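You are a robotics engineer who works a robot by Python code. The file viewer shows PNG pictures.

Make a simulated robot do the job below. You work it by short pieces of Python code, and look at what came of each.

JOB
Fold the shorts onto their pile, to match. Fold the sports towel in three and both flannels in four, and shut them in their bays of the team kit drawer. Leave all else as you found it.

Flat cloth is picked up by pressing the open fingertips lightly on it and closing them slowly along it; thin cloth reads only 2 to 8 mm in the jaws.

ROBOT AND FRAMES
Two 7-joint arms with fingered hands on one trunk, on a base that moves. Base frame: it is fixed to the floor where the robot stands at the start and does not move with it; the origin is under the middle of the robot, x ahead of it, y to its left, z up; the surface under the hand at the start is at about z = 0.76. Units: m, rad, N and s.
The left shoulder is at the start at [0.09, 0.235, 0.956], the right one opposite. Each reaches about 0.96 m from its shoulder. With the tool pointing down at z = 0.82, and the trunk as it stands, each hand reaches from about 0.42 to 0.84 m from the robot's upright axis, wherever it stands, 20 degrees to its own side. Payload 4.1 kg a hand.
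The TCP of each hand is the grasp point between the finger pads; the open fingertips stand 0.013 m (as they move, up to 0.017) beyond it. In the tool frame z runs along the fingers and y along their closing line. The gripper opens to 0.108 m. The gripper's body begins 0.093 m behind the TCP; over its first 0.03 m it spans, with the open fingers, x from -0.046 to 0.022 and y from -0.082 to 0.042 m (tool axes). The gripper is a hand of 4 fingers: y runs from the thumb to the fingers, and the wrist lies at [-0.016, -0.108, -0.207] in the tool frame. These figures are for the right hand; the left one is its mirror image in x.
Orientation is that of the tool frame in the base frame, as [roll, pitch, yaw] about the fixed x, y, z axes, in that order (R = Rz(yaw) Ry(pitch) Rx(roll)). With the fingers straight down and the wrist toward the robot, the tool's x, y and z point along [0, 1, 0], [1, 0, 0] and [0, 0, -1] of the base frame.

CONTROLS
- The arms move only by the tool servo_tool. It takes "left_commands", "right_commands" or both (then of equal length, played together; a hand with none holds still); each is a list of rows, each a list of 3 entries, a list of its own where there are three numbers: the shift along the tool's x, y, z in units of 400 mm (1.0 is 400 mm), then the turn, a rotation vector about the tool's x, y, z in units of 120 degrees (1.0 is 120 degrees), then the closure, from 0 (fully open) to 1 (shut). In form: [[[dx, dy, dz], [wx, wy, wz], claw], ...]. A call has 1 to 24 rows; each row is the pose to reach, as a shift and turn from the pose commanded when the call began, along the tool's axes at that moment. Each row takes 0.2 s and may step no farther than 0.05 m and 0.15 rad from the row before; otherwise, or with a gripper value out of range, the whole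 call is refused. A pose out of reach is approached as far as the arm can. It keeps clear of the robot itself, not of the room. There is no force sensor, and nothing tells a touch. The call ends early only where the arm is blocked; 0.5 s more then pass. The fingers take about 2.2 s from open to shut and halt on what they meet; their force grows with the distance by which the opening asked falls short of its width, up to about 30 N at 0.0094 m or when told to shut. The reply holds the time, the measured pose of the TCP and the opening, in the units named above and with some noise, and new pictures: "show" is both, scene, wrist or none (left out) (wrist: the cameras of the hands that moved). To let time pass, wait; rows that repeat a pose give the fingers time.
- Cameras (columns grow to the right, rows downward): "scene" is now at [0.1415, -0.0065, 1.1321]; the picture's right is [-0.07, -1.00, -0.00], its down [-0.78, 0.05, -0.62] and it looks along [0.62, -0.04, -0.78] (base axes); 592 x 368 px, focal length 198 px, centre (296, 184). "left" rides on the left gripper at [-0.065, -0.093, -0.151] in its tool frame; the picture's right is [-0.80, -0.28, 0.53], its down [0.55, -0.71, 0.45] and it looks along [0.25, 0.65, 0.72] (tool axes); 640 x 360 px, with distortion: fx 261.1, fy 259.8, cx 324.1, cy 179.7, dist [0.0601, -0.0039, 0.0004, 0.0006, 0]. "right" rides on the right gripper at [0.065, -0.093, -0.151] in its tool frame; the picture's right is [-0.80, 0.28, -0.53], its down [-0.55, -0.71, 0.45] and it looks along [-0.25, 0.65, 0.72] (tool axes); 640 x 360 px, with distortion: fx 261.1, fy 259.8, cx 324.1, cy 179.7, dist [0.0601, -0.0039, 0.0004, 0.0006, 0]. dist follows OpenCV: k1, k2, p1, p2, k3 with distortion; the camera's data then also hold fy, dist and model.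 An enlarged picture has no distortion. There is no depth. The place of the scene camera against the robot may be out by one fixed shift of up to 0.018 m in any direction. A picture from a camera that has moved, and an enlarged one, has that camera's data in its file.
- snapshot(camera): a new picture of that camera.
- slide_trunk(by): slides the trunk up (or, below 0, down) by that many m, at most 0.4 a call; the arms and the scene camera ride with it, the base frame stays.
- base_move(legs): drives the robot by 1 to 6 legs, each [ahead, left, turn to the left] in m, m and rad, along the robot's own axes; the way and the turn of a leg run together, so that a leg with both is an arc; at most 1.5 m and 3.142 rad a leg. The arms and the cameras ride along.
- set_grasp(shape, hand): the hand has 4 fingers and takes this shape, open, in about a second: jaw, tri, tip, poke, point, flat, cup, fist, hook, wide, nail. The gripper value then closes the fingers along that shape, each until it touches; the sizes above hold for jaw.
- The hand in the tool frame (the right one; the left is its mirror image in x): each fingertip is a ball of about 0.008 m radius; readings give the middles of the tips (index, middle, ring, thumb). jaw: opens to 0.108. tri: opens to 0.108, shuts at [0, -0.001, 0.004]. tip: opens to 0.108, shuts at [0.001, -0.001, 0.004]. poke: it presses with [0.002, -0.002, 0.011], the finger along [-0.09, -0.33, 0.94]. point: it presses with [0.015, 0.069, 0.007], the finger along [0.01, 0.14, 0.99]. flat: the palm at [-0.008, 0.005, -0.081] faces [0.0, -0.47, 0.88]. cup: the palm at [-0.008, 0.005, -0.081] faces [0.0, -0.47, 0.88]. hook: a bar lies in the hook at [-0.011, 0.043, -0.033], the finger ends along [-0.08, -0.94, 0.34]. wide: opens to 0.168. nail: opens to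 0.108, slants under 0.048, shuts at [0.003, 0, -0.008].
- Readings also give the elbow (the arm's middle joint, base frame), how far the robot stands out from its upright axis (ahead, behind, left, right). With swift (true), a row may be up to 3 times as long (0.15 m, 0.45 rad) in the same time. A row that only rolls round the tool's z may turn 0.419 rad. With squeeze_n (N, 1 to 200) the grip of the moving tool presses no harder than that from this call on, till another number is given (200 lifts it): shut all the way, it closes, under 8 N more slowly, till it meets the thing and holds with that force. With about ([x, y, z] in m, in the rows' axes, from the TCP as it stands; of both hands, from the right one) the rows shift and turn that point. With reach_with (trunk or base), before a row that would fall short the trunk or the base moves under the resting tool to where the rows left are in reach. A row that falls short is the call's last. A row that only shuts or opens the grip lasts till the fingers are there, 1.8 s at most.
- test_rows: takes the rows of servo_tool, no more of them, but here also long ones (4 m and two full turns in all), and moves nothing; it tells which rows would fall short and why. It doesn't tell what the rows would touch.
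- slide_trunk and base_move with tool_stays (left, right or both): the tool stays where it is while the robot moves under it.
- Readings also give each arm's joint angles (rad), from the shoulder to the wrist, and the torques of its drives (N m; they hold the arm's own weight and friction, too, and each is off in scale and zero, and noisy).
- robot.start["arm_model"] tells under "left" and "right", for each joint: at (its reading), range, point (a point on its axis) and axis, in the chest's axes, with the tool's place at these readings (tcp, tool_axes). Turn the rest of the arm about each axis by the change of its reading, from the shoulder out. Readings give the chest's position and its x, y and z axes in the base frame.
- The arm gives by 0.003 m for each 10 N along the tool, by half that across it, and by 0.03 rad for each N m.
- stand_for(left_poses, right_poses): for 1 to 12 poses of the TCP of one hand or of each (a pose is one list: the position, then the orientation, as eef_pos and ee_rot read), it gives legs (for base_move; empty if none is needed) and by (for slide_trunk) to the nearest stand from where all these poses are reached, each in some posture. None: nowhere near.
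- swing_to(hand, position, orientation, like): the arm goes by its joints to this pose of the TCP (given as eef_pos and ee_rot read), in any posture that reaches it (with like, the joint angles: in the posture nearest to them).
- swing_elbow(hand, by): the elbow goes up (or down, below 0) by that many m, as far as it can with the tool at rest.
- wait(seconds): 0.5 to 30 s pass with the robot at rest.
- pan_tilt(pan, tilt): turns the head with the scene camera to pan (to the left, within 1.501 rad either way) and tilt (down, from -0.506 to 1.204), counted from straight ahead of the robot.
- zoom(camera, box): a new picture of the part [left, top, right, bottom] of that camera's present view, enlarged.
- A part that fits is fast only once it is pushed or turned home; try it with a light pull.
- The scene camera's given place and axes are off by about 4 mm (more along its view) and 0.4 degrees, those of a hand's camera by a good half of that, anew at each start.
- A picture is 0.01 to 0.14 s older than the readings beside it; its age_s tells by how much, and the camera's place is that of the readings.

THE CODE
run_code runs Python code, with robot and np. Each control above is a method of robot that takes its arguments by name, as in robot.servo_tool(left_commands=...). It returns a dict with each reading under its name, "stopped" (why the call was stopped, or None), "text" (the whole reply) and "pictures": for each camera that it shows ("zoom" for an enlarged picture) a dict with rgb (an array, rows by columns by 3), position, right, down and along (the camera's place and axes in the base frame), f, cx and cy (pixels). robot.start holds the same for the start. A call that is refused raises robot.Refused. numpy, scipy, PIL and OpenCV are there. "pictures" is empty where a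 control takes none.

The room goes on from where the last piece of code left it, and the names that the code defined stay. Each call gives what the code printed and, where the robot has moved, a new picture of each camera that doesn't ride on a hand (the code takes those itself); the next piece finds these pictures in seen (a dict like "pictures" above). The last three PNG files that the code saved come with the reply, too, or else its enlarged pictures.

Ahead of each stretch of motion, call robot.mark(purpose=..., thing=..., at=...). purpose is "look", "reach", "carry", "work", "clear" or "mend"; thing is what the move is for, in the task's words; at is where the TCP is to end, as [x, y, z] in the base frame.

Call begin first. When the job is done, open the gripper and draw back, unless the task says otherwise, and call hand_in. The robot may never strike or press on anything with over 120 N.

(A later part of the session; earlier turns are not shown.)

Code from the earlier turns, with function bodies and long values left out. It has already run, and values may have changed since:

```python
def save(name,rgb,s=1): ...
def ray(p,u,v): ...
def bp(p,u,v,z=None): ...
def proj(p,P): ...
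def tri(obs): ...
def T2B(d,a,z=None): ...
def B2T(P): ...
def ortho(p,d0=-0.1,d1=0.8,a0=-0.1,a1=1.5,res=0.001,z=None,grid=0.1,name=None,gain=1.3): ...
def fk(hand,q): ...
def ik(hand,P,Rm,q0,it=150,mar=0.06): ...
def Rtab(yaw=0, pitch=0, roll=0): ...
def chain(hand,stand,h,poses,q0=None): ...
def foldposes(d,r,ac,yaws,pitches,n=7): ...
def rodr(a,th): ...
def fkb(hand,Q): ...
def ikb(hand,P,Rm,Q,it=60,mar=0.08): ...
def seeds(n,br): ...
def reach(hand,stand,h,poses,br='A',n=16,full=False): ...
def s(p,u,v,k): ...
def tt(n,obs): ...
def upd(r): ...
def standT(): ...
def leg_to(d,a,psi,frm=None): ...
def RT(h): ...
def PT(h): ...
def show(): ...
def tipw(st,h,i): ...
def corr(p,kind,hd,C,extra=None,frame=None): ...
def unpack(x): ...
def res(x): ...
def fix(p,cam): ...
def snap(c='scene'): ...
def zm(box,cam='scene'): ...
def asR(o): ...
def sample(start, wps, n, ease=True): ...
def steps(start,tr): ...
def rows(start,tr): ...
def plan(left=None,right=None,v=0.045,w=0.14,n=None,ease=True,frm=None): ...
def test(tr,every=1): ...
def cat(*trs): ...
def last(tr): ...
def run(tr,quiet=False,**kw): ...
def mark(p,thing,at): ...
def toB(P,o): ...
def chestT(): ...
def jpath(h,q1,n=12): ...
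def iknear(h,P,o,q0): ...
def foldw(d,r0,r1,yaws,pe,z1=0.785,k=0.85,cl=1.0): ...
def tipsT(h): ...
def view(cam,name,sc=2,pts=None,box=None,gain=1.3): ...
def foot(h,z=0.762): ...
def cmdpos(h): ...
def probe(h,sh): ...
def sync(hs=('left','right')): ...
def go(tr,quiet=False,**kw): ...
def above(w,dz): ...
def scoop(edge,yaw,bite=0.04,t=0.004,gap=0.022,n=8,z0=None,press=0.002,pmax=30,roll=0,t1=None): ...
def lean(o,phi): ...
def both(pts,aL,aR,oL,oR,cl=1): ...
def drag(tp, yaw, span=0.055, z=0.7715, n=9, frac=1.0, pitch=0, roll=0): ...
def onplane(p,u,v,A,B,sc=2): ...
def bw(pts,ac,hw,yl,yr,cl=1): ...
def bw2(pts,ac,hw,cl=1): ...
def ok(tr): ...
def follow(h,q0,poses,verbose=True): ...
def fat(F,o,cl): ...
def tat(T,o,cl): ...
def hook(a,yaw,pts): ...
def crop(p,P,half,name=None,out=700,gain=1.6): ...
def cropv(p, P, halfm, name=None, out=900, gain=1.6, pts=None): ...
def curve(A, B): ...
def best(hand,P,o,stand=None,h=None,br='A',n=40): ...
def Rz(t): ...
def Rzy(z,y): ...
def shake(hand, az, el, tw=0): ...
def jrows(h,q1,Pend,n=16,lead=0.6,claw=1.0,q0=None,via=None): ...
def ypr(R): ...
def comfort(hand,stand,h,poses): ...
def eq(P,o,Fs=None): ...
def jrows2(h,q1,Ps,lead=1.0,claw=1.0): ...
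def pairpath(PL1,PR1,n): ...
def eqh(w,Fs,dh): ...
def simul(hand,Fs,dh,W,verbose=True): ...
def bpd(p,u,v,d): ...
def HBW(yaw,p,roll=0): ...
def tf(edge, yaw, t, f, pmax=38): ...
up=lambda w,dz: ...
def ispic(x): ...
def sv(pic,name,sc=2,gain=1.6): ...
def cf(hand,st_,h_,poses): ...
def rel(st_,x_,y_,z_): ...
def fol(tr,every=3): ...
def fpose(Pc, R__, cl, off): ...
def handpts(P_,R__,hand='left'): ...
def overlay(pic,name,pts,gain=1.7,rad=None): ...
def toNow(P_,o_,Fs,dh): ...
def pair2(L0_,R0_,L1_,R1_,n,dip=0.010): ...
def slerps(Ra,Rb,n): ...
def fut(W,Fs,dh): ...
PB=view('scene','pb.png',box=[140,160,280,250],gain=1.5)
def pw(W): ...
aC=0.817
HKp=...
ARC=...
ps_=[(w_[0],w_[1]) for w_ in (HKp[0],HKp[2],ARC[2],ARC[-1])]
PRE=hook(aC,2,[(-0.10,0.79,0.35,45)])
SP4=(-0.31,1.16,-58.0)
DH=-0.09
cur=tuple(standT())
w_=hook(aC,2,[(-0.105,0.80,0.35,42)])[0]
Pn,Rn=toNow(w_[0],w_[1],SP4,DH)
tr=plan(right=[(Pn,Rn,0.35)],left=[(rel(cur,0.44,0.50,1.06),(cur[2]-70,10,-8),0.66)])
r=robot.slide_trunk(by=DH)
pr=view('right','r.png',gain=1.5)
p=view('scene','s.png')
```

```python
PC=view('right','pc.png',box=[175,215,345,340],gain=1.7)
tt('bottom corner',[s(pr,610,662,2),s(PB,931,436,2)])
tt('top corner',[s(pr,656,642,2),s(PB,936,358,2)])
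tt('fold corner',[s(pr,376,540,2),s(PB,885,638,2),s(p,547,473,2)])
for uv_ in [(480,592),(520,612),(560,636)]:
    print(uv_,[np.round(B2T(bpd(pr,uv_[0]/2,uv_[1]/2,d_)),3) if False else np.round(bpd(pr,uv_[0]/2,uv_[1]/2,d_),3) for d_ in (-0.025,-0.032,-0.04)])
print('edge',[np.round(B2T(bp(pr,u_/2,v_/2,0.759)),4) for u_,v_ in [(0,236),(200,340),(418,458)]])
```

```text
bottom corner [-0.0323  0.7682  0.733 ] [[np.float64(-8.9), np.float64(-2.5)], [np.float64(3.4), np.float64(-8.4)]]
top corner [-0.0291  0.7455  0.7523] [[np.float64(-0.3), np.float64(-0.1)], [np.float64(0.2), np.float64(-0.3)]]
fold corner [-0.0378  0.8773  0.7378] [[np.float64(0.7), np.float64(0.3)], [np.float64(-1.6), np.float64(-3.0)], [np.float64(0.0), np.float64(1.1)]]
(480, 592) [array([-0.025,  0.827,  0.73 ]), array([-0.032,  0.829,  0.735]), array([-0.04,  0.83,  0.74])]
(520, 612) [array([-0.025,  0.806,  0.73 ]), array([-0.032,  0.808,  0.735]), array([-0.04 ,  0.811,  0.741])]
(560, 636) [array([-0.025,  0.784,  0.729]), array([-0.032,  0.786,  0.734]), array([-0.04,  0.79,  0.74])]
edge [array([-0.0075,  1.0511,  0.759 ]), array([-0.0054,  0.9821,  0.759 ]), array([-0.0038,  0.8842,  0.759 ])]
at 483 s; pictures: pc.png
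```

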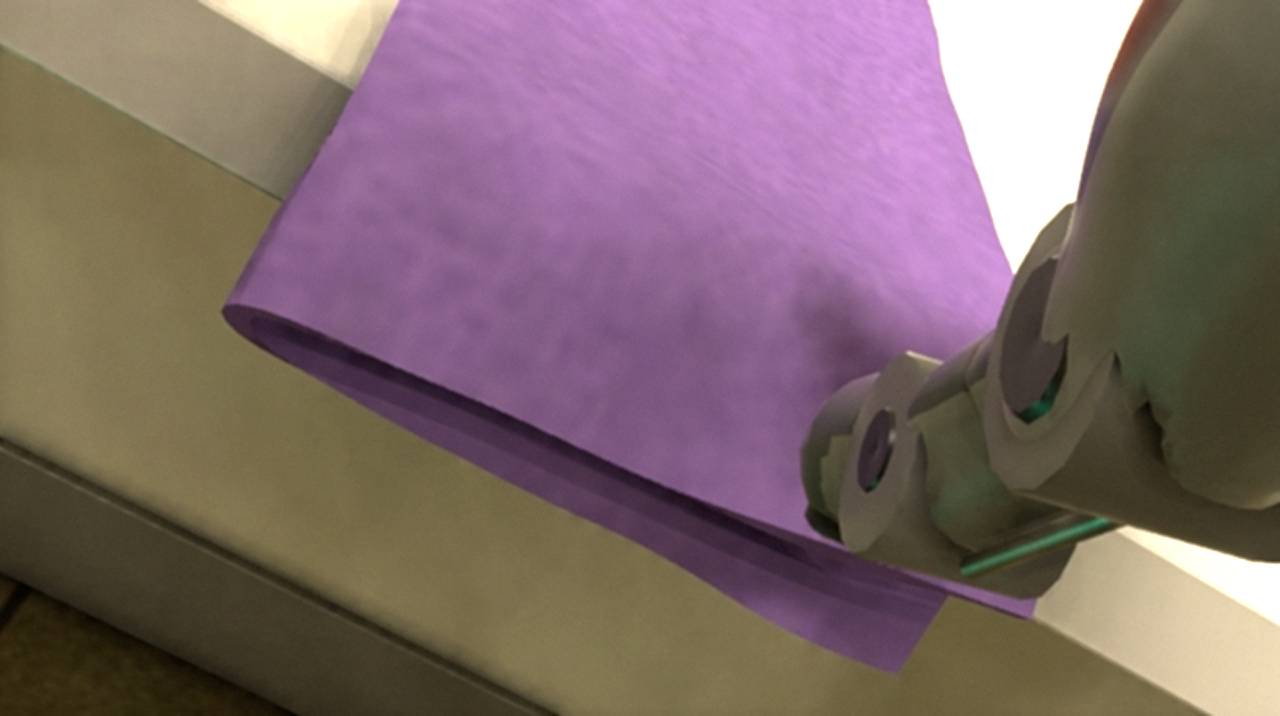

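```python
HKp=hook(aC,2,[(-0.082,0.735,0.33,57),(-0.048,0.709,0.33,62),(-0.0205,0.710,0.33,62),(-0.022,0.752,0.5,62)])
t1=plan(right=HKp,n=17)
t2=plan(right=hook(aC,2,[(-0.022,0.756,1.0,57)]),frm=last(t1),n=8,ease=False)
t2=cat(t2,{'right':[t2['right'][-1]]})
fol(cat(t1,t2),5)
go(t1,quiet=True)
PC=view('right','pc.png',box=[170,110,440,330],gain=1.5)
print(tipsT('right'))
```

```text
right worst 0.0
[[ 0.36  0.86 -1.22  2.19 -0.73 -0.29  1.38]
 [-0.02  0.57 -0.85  1.97 -0.82  0.15  1.16]
 [-0.11  0.32 -0.73  1.71 -0.67  0.45  0.84]
 [-0.03  0.33 -0.8   1.77 -0.61  0.32  0.83]
 [-0.01  0.39 -0.84  1.81 -0.57  0.25  0.82]
 [-0.    0.42 -0.87  1.83 -0.55  0.21  0.82]
 [-0.    0.42 -0.87  1.83 -0.55  0.21  0.82]]
[[ 0.01065449  0.82548131  0.8098636 ]
 [ 0.01416134  0.80911092  0.81311972]
 [ 0.00926866  0.79100902  0.81332631]
 [-0.01761409  0.81508231  0.75966212]]
at 488 s; pictures: scene, pc.png
```

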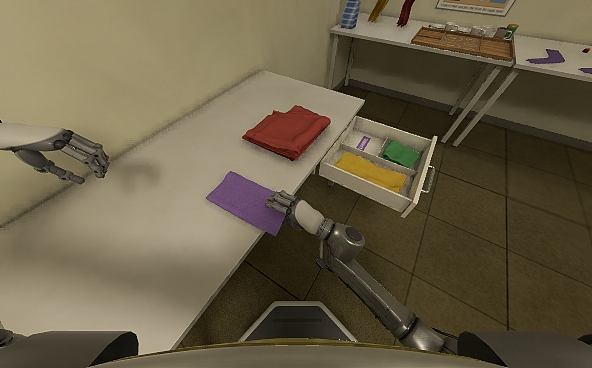

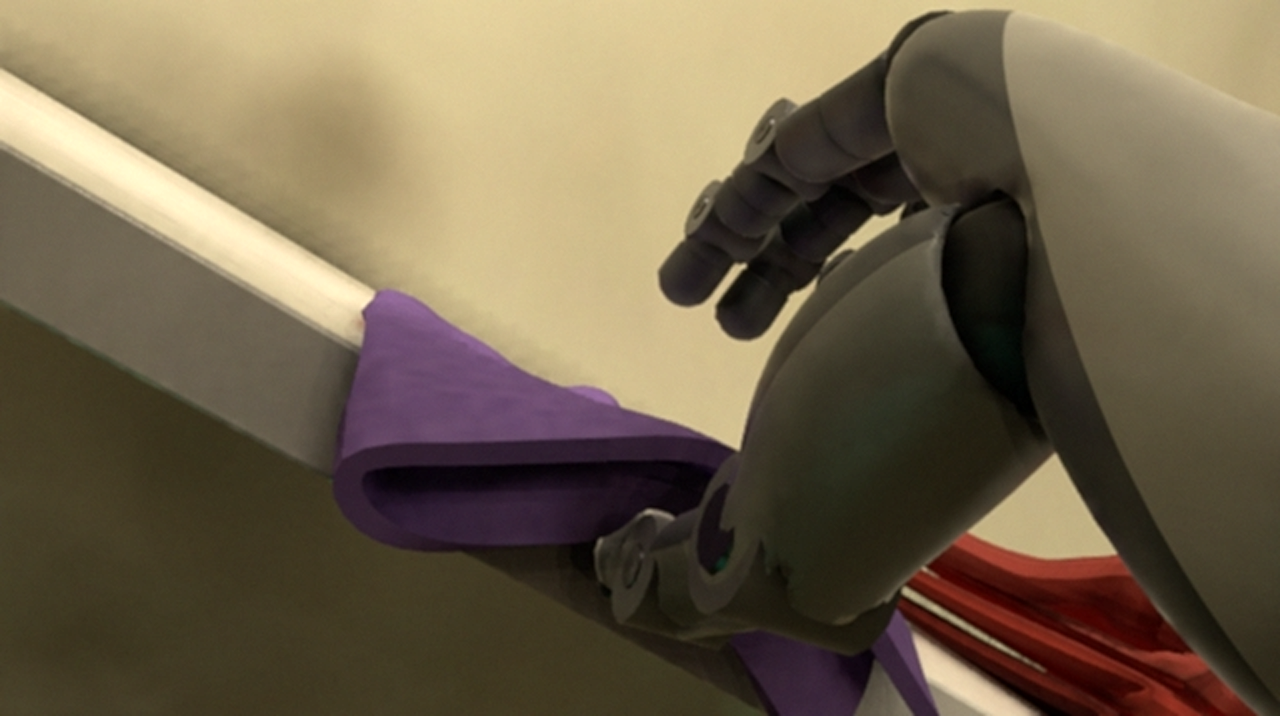

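```python
r=robot.snapshot(camera='right')
try: upd(r)
except Exception as e_: print(e_)
show(); print(tipsT('right'))
PC=view('right','pc.png',box=[250,215,380,300],gain=3.0)
PB=view('scene','pb.png',box=[245,180,325,240],gain=1.7)
```

```text
t 487.2 stand [ -0.302   1.157 -57.732] chest z 1.1493
left [0.3479 1.052  0.9711] [-128.   10.   -8.] w 0.0336 q [ 0.32  1.87 -0.49  1.74  2.7  -1.2  -1.33] tq [ 9.  18.8  9.2 -2.4  0.4  0.2 -0.1]
right [-0.0066  0.8174  0.7846] [ 2. 62. -0.] w 0.0496 q [-0.07  0.29 -0.71  1.76 -0.85  0.39  1.04] tq [ 6.4 -2.6  2.5  9.8  0.1  0.7  0.2]
[[ 0.01065449  0.82548131  0.8098636 ]
 [ 0.01416134  0.80911092  0.81311972]
 [ 0.00926866  0.79100902  0.81332631]
 [-0.01761409  0.81508231  0.75966212]]
at 488 s; pictures: pc.png, pb.png
```

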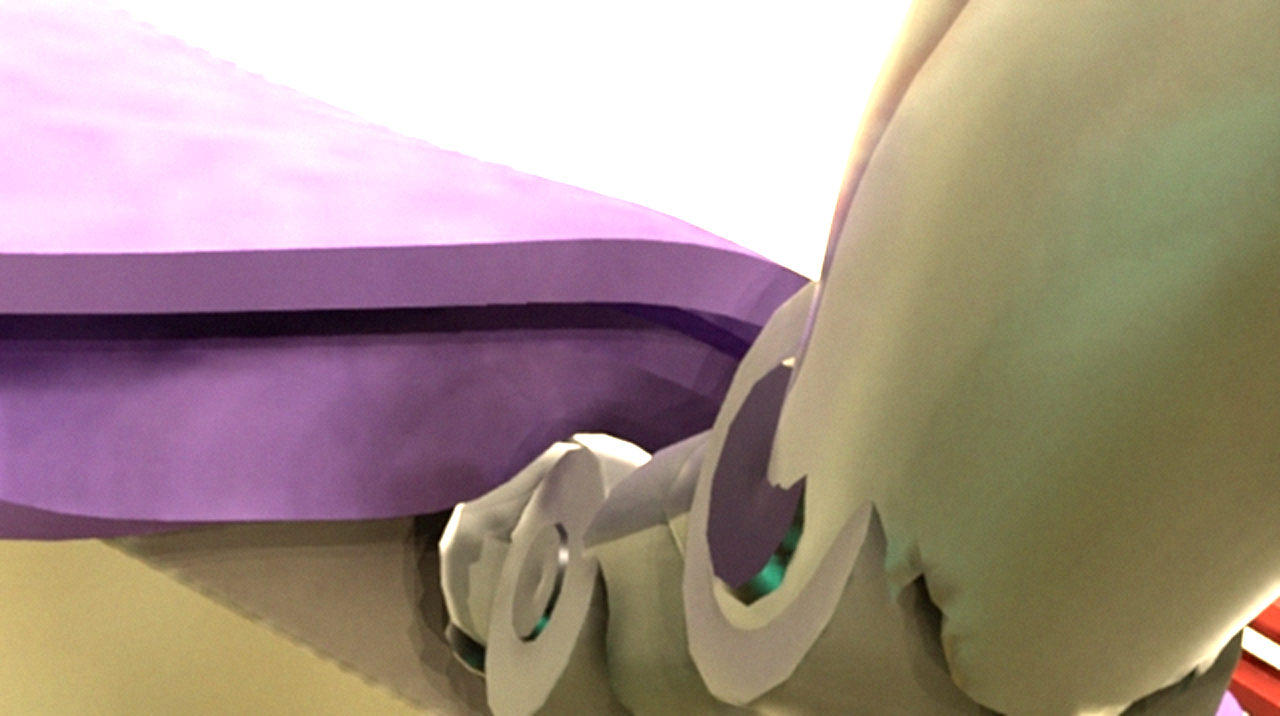

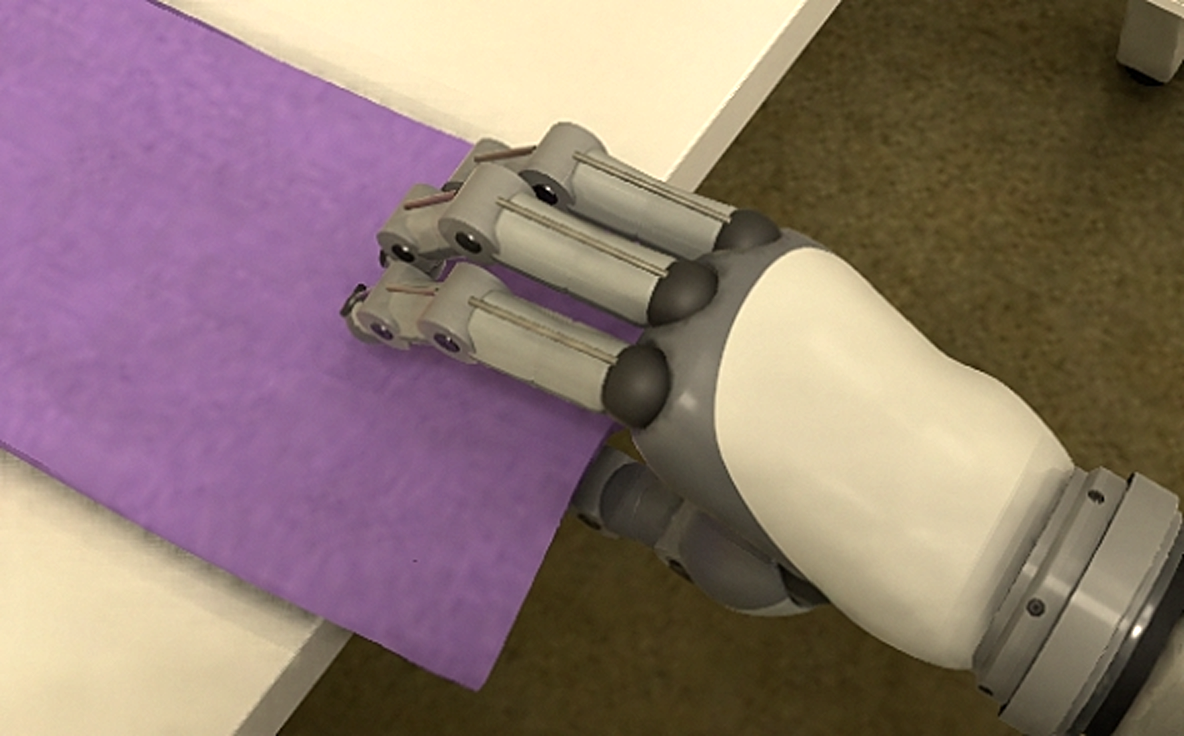

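```python
t2=plan(right=hook(aC,2,[(-0.0255,0.758,1.0,57)]),n=8,ease=False)
t2=cat(t2,{'right':[t2['right'][-1]]})
go(t2,squeeze_n=15)
print(tipsT('right'))
PC=view('right','pc.png',box=[170,110,440,330],gain=2.0)
PB=view('scene','pb.png',box=[245,180,325,240],gain=1.7)
```

```text
9 rows; err mm {'right': ([1.5, -0.5, 2.4], 0.2)}
t 489.8 stand [ -0.302   1.157 -57.732] chest z 1.1493
left [0.3478 1.052  0.9711] [-128.   10.   -8.] w 0.0336 q [ 0.32  1.87 -0.49  1.74  2.7  -1.2  -1.33] tq [ 8.8 18.7  9.  -2.1  0.4  0.1 -0. ]
right [-0.0221  0.8166  0.7687] [ 2. 57. -0.] w 0.0 q [-0.06  0.37 -0.75  1.79 -0.88  0.31  1.1 ] tq [ 6.2 -0.8  2.4  9.2 -0.2  0.3  0.1]
[[-0.01649137  0.8249748   0.7686591 ]
 [-0.01506707  0.807516    0.76947252]
 [-0.01853334  0.78947295  0.77025575]
 [-0.02762506  0.81544956  0.75226975]]
at 490 s; pictures: scene, pc.png, pb.png
```

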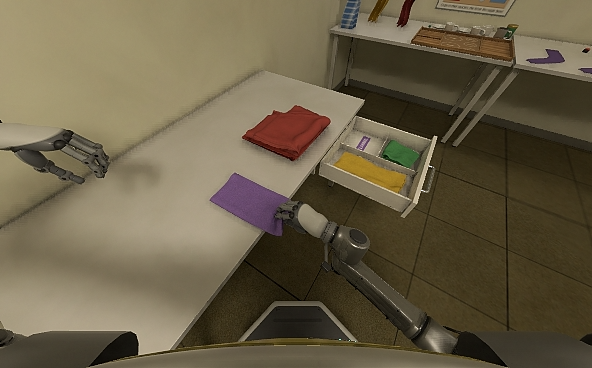

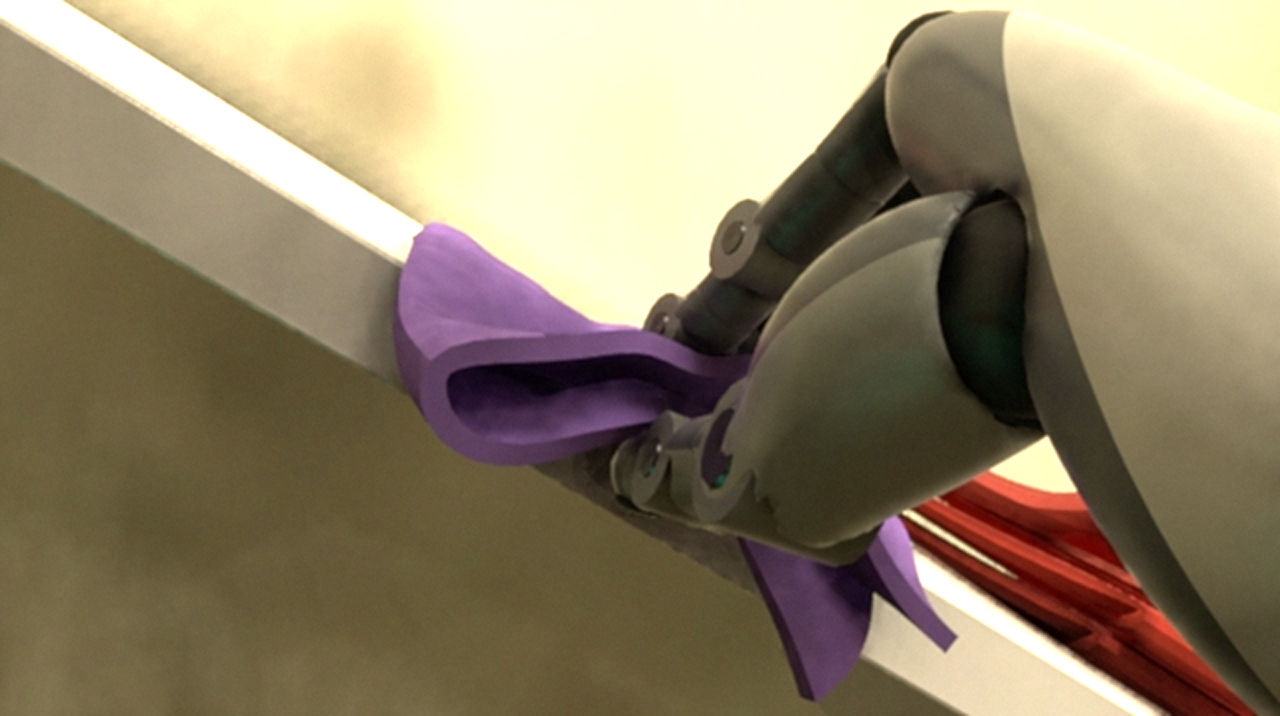

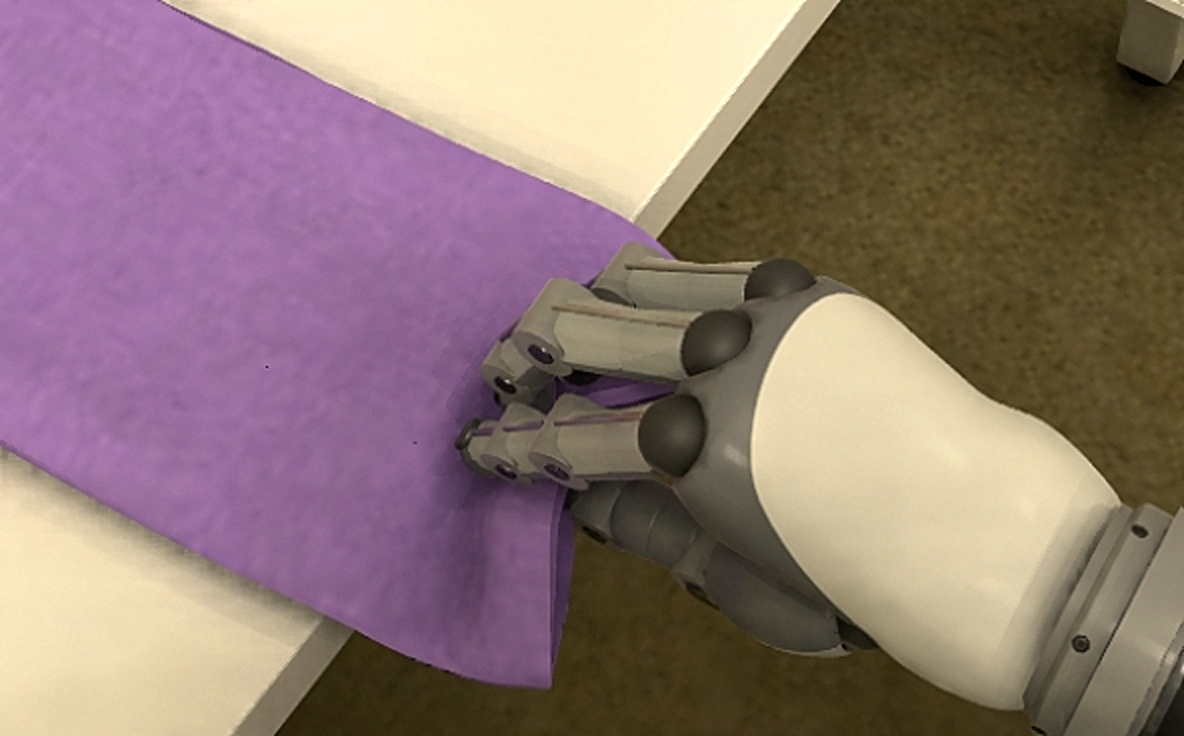

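```python
PB=view('scene','pb.png',box=[195,160,315,245],gain=1.5)
o=ortho(PB,-0.10,0.30,0.70,0.96,0.0005,z=0.768,grid=0.02,name='o.png')
```

```text
at 490 s; pictures: pb.png, o.png
```

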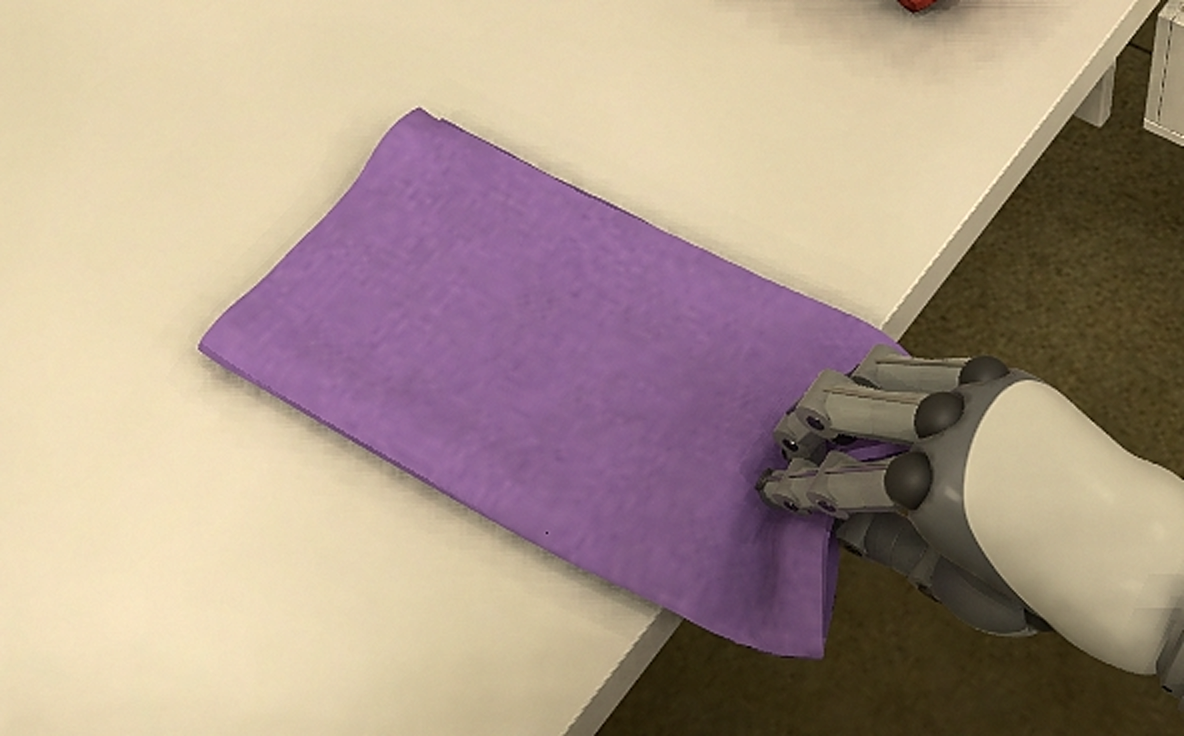

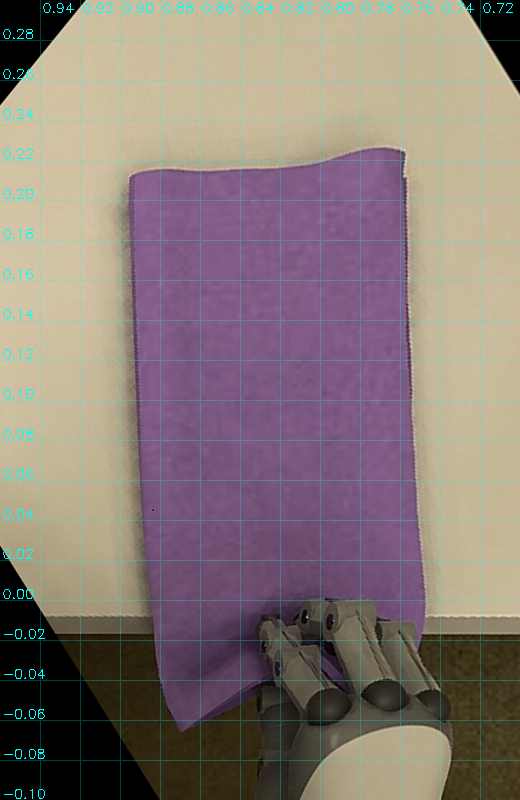

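```python
ARC=[((-0.008,aC,0.802),(2,48,0),1),((0.022,aC+0.002,0.838),(2,33,0),1),((0.066,aC+0.004,0.855),(2,16,0),1),((0.110,aC+0.006,0.848),(3,0,0),1),((0.143,aC+0.008,0.824),(3,-16,0),1),((0.158,aC+0.009,0.799),(3,-27,0),1)]
tr=plan(right=ARC,n=18)
fol(tr,6)
mark('work','purple flannel',[0.16,aC+0.009,0.799])
go(tr)
PB=view('scene','pb.png',box=[195,150,315,235],gain=1.5)
pr=view('right','r.png',gain=1.5)
PA=view('left','pa.png',box=[300,110,450,230],gain=1.5)
```

```text
right worst 0.0
[[-0.    0.42 -0.81  1.83 -0.88  0.22  1.16]
 [ 0.99  0.66 -1.55  2.18 -0.06 -0.76  1.26]
 [ 1.42  0.35 -1.54  1.85  0.94 -0.97  0.92]
 [ 1.48  0.05 -1.5   1.35  1.37 -1.19  0.56]]
18 rows; err mm {'right': ([-0.8, -0.4, 1.0], 0.3)}
t 494.5 stand [ -0.302   1.157 -57.732] chest z 1.1516
left [0.348  1.0519 0.9711] [-128.   10.   -8.] w 0.0336 q [ 0.32  1.88 -0.49  1.75  2.71 -1.19 -1.34] tq [ 8.4 19.   9.7 -2.4  0.4  0.1 -0.1]
right [0.1572 0.8256 0.8   ] [  3. -27.   0.] w 0.0 q [ 1.77  0.03 -1.83  1.37  1.71 -0.86  0.59] tq [24.4  9.8  7.3 -1.5 -0.9  0.4  0.2]
at 494 s; pictures: scene, pb.png, r.png, pa.png
```

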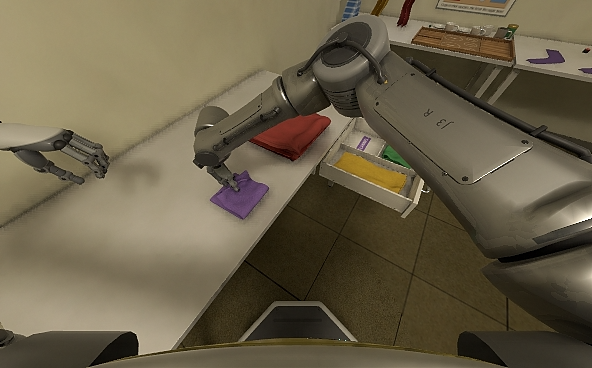

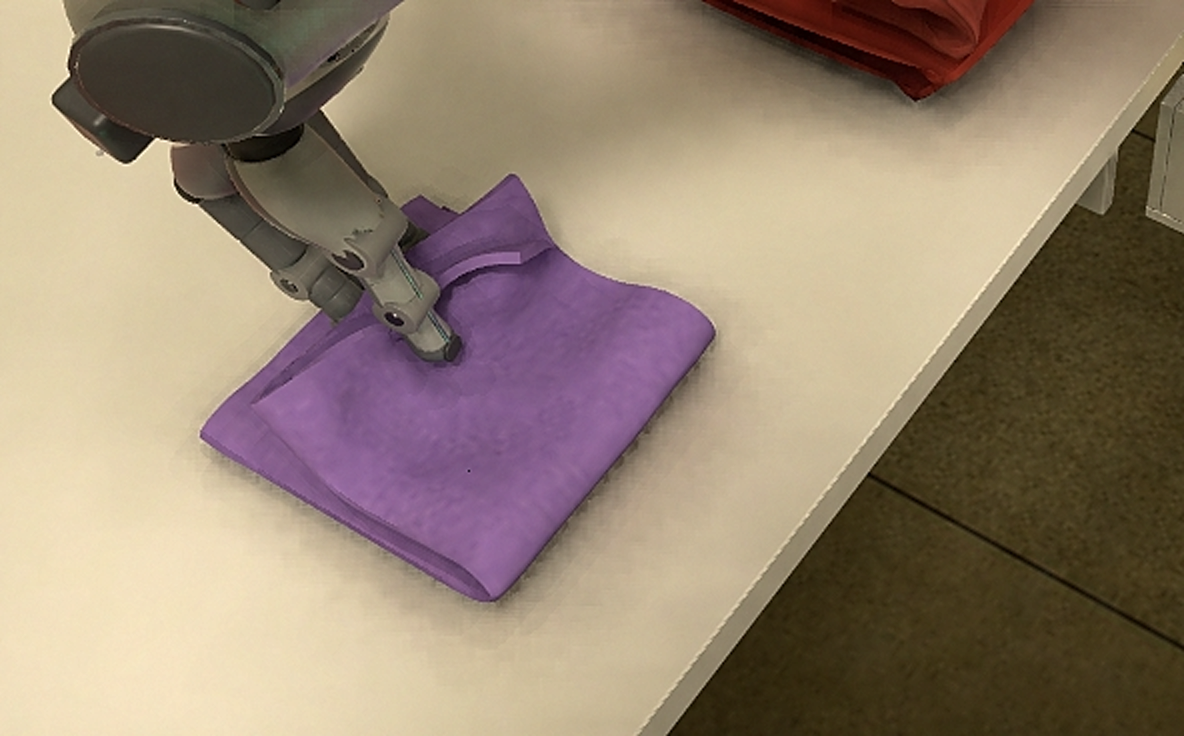

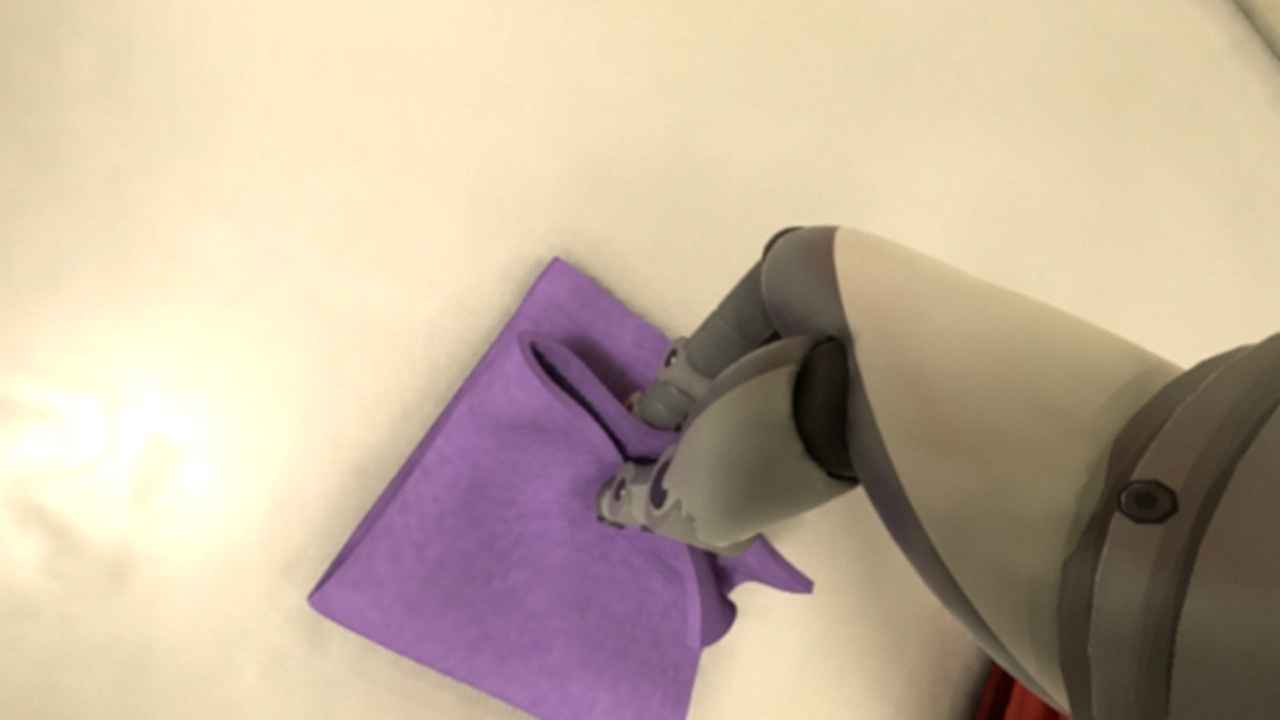

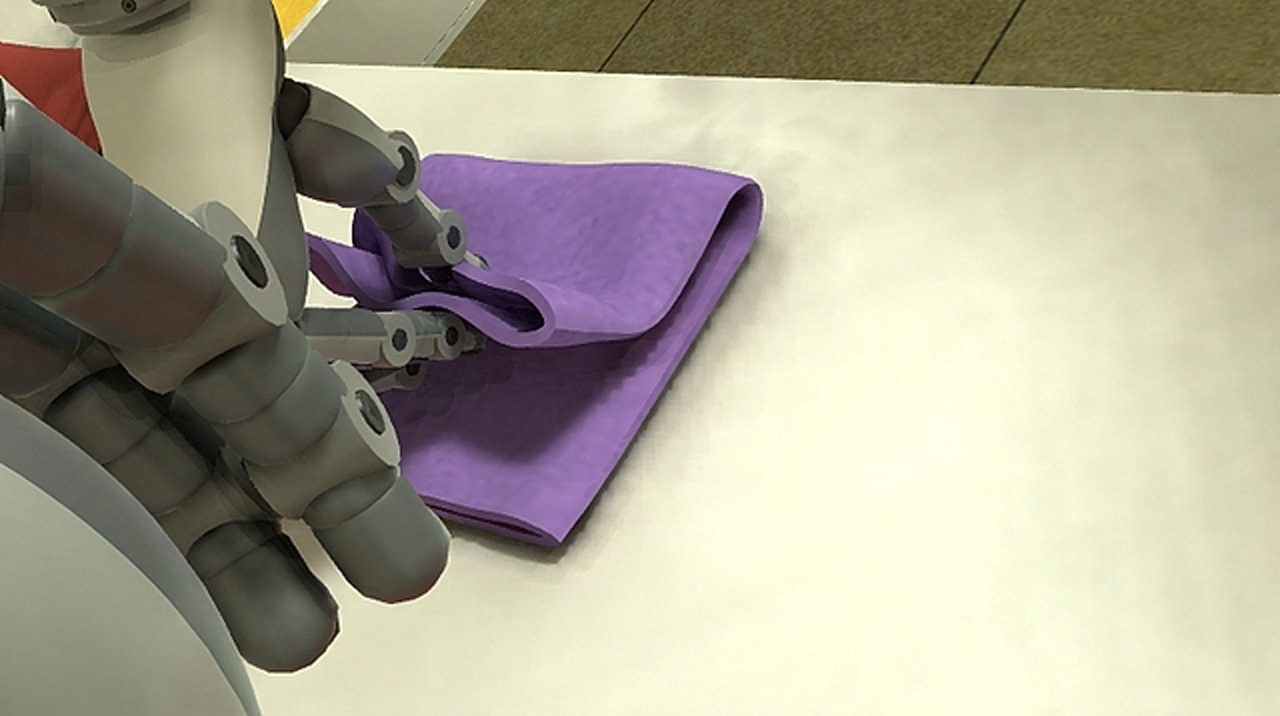

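```python
A_=tri([s(PB,253,404,2),s(pr,522,335,2),s(PA,552,318,2)])
tt('top end',[s(PB,253,404,2),s(pr,522,335,2),s(PA,552,318,2)])
tt('spine',[s(PB,492,597,2),s(pr,310,600,2),s(PA,760,200,2)])
tt('far',[s(PB,201,436,2),s(pr,557,258,2),s(PA,560,542,2)])
c1=curve([s(PA,u_,v_,2) for u_,v_ in [(552,330),(600,336),(645,330),(680,290),(705,240),(730,195),(752,182)]],[s(PB,u_,v_,2) for u_,v_ in [(253,404),(285,445),(320,485),(365,512),(420,537),(470,560),(490,585),(492,598)]])
print(np.sum(np.linalg.norm(np.diff(c1,axis=0),axis=1)))
tt('right corner inner',[s(PB,513,175,2),s(pr,813,586,2)])
tt('right corner outer',[s(PB,520,257,2),s(pr,692,560,2)])
print(np.round(B2T(bp(PB,714/2,332/2,0.775)),3))
```

```text
top end [0.1679 0.8873 0.8184] [[np.float64(-0.6), np.float64(-1.7)], [np.float64(-1.6), np.float64(1.5)], [np.float64(0.5), np.float64(1.4)]]
spine [0.068  0.8876 0.7709] [[np.float64(0.0), np.float64(-0.0)], [np.float64(0.5), np.float64(-0.2)], [np.float64(0.4), np.float64(-0.2)]]
far [0.2114 0.894  0.7682] [[np.float64(0.4), np.float64(-0.5)], [np.float64(-0.7), np.float64(-0.1)], [np.float64(-0.2), np.float64(0.4)]]
[0.1691 0.8868 0.8154] 1.5 0
[0.1571 0.8894 0.8004] 0.4 20
[0.1415 0.8909 0.7865] 0.1 42
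[0.1179 0.8874 0.7791] 0.1 67
[0.0969 0.8854 0.7804] 0.2 84
[0.0767 0.8841 0.7809] 0.2 104
[0.0676 0.8866 0.7784] 0.1 121
0.11651970475493911
right corner inner [0.1581 0.7574 0.8195] [[np.float64(-0.1), np.float64(1.0)], [np.float64(1.2), np.float64(0.3)]]
right corner outer [0.143  0.7821 0.7957] [[np.float64(-3.4), np.float64(7.5)], [np.float64(7.9), np.float64(4.6)]]
[0.069 0.753 0.775]
at 494 s; pictures: none, as the robot has not moved
```

```python
t1=plan(right=[((0.177,aC+0.010,0.797),(3,-30,0),1)],n=4)
P_,R__,_c=t1['right'][-1]
TH_=P_+R__@np.array([0,-0.008,0.003])
t2=plan(right=[tat(TH_+[0.004,0,0.0],(3,-10,0),0.56)],frm=last(t1),n=7,ease=False)
t3=plan(right=[tat(TH_+[0.012,0,0.025],(3,-4,0),0.56),tat(TH_+[-0.02,0,0.09],(3,8,0),0.56)],frm=last(t2),n=6)
tr=cat(t1,t2,t3); fol(tr,8)
go(t1,quiet=True)
mark('clear','purple flannel',list(t3['right'][-1][0]))
go(cat(t2,t3))
PB=view('scene','pb.png',box=[195,150,315,235],gain=1.5)
pr=view('right','r.png',gain=1.5)
PA=view('left','pa.png',box=[300,110,450,230],gain=1.5)
```

```text
right worst 0.0
[[ 1.7   0.03 -1.75  1.33  1.64 -0.95  0.57]
 [ 1.43  0.06 -1.49  1.38  1.19 -1.04  0.63]
 [ 1.28  0.3  -1.34  1.83  0.72 -0.99  0.87]
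 [ 1.28  0.3  -1.34  1.83  0.72 -0.99  0.87]]
13 rows; err mm {'right': ([-1.1, -2.0, 1.1], 0.2)}
t 499.3 stand [ -0.302   1.157 -57.732] chest z 1.1503
left [0.3479 1.0517 0.9712] [-128.   10.   -8.] w 0.0336 q [ 0.35  1.88 -0.52  1.74  2.71 -1.2  -1.34] tq [ 8.9 19.2  9.  -2.3  0.4  0.1 -0. ]
right [0.1785 0.8262 0.8969] [ 3.  8. -0.] w 0.0441 q [ 1.6   0.37 -1.68  1.84  0.69 -0.7   1.25] tq [24.9  6.   9.7  0.8 -1.1  0.4  0.2]
at 499 s; pictures: scene, pb.png, r.png, pa.png
```

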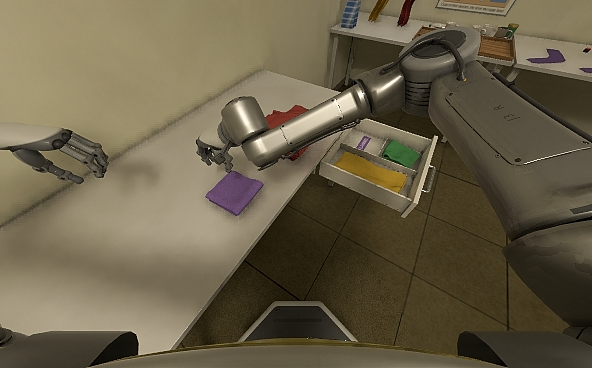

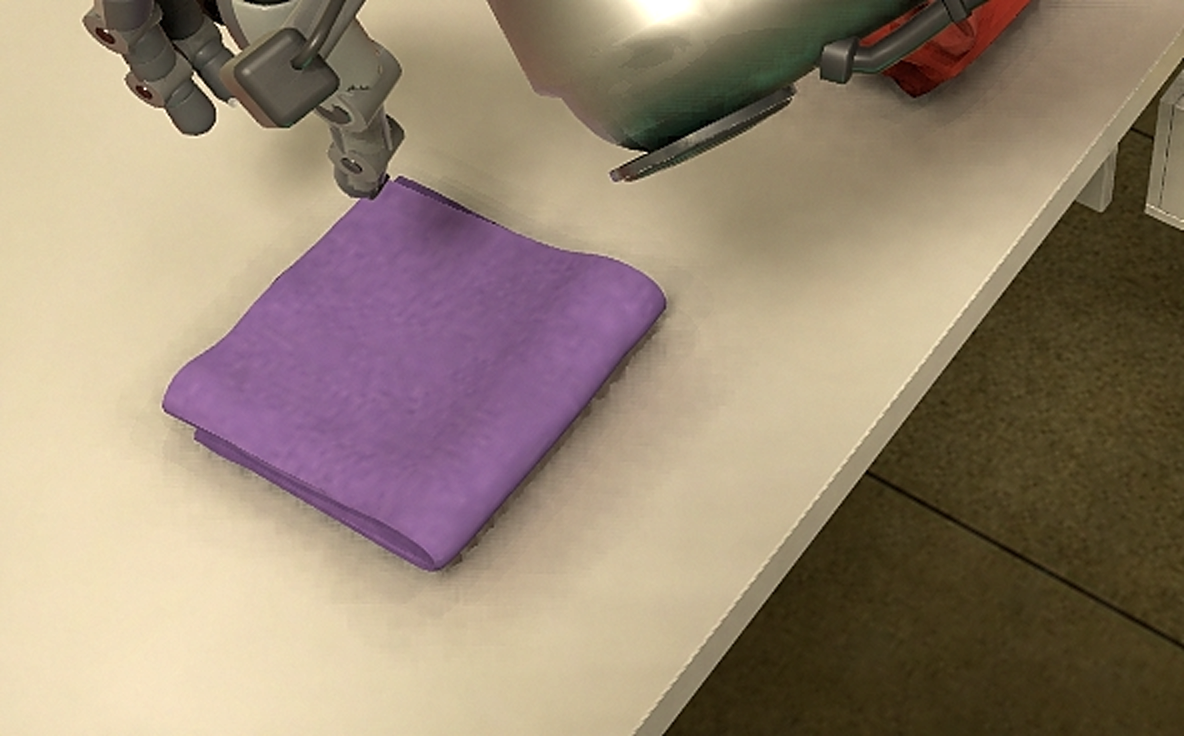

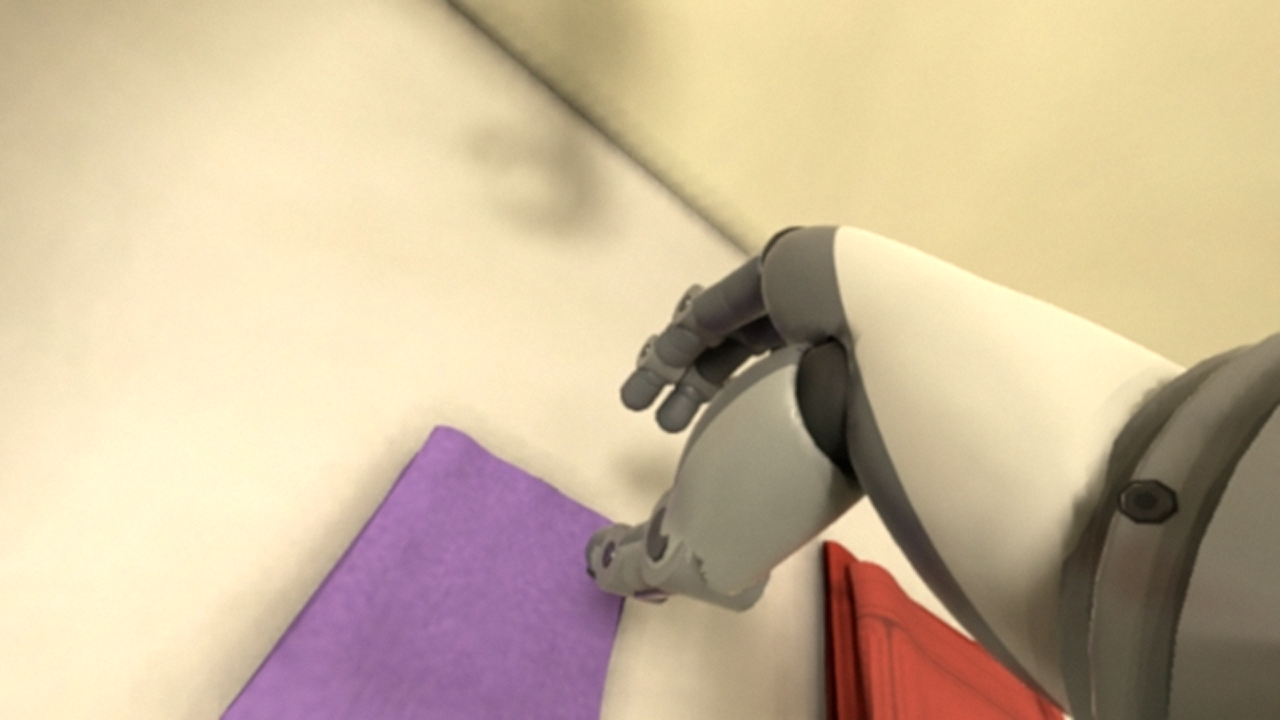

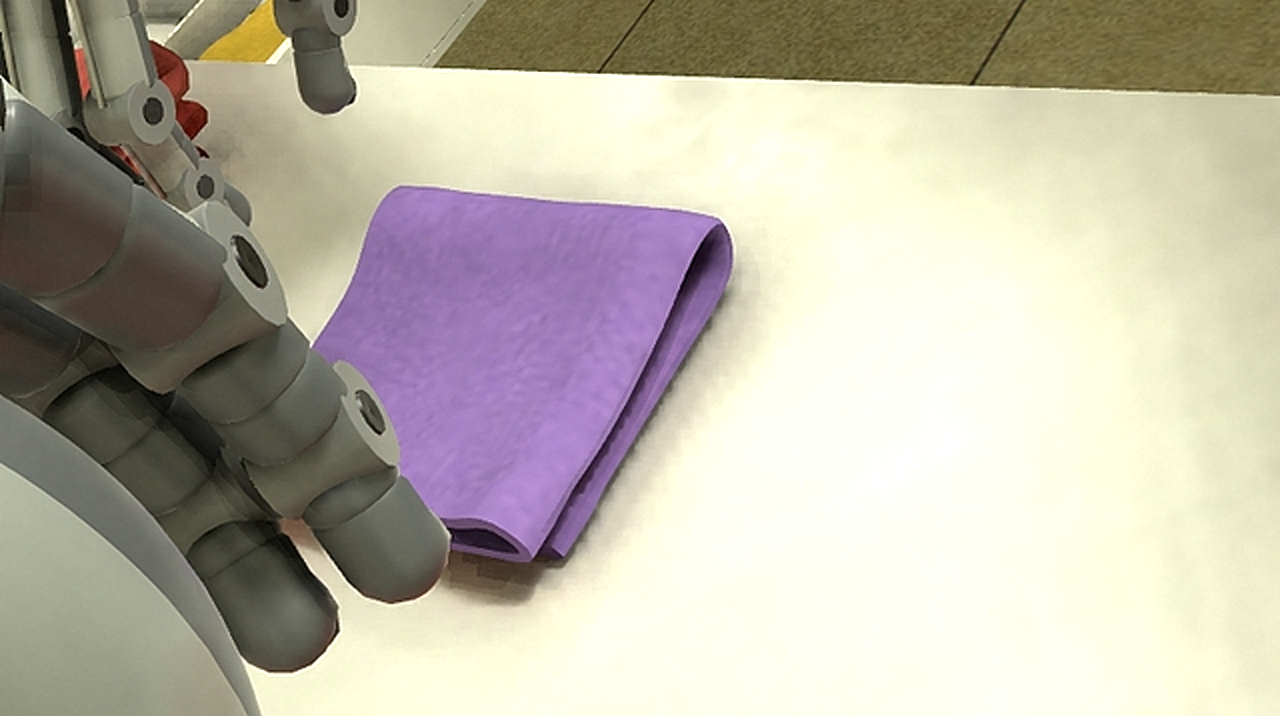

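```python
tt('top end',[s(PB,164,407,2),s(pr,438,426,2),s(PA,532,558,2)])
tt('far',[s(PB,195,438,2),s(PA,564,555,2)])
tt('spine L',[s(PB,438,568,2),s(PA,730,238,2)])
print(np.round(B2T(bp(PB,665/2,302/2,0.775)),3),np.round(B2T(bp(PB,398/2,178/2,0.775)),3))
o=ortho(PB,0.04,0.28,0.72,0.94,0.0004,z=0.775,grid=0.02,name='o.png')
```

```text
top end [0.2245 0.8952 0.7783] [[np.float64(-0.4), np.float64(-1.0)], [np.float64(-2.2), np.float64(0.7)], [np.float64(-2.4), np.float64(0.5)]]
far [0.2132 0.8956 0.7652] [[np.float64(0.1), np.float64(-0.3)], [np.float64(0.4), np.float64(0.1)]]
spine L [0.0894 0.8897 0.7745] [[np.float64(0.3), np.float64(-1.2)], [np.float64(1.4), np.float64(0.2)]]
[0.093 0.752 0.775] [0.231 0.76  0.775]
at 499 s; pictures: o.png
```

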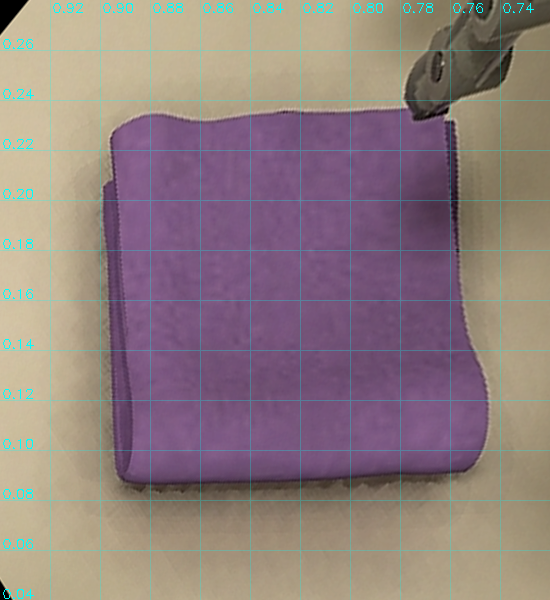

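```python
SP5=(-0.53,0.80,-35.0)
mark('reach','purple flannel',[0.102,0.823,0.781])
r=robot.base_move(legs=[leg_to(*SP5)]);upd(r);sync();print(r['stopped']);show()
p=view('scene','s.png'); pr=view('right','r.png',gain=1.4); pl=view('left','l.png',gain=1.4)
```

```text
None
t 502.1 stand [ -0.536   0.794 -34.985] chest z 1.15
left [0.1067 0.9535 0.9705] [-105.   10.   -8.] w 0.0336 q [ 0.34  1.88 -0.52  1.74  2.71 -1.2  -1.34] tq [ 9.6 18.9  9.5 -2.   0.4  0.2 -0. ]
right [0.0377 0.6806 0.8969] [26.  8. -0.] w 0.0441 q [ 1.6   0.37 -1.68  1.84  0.69 -0.7   1.25] tq [23.5  7.  10.   1.  -1.2  0.4  0.2]
at 502 s; pictures: scene, s.png, r.png, l.png
```

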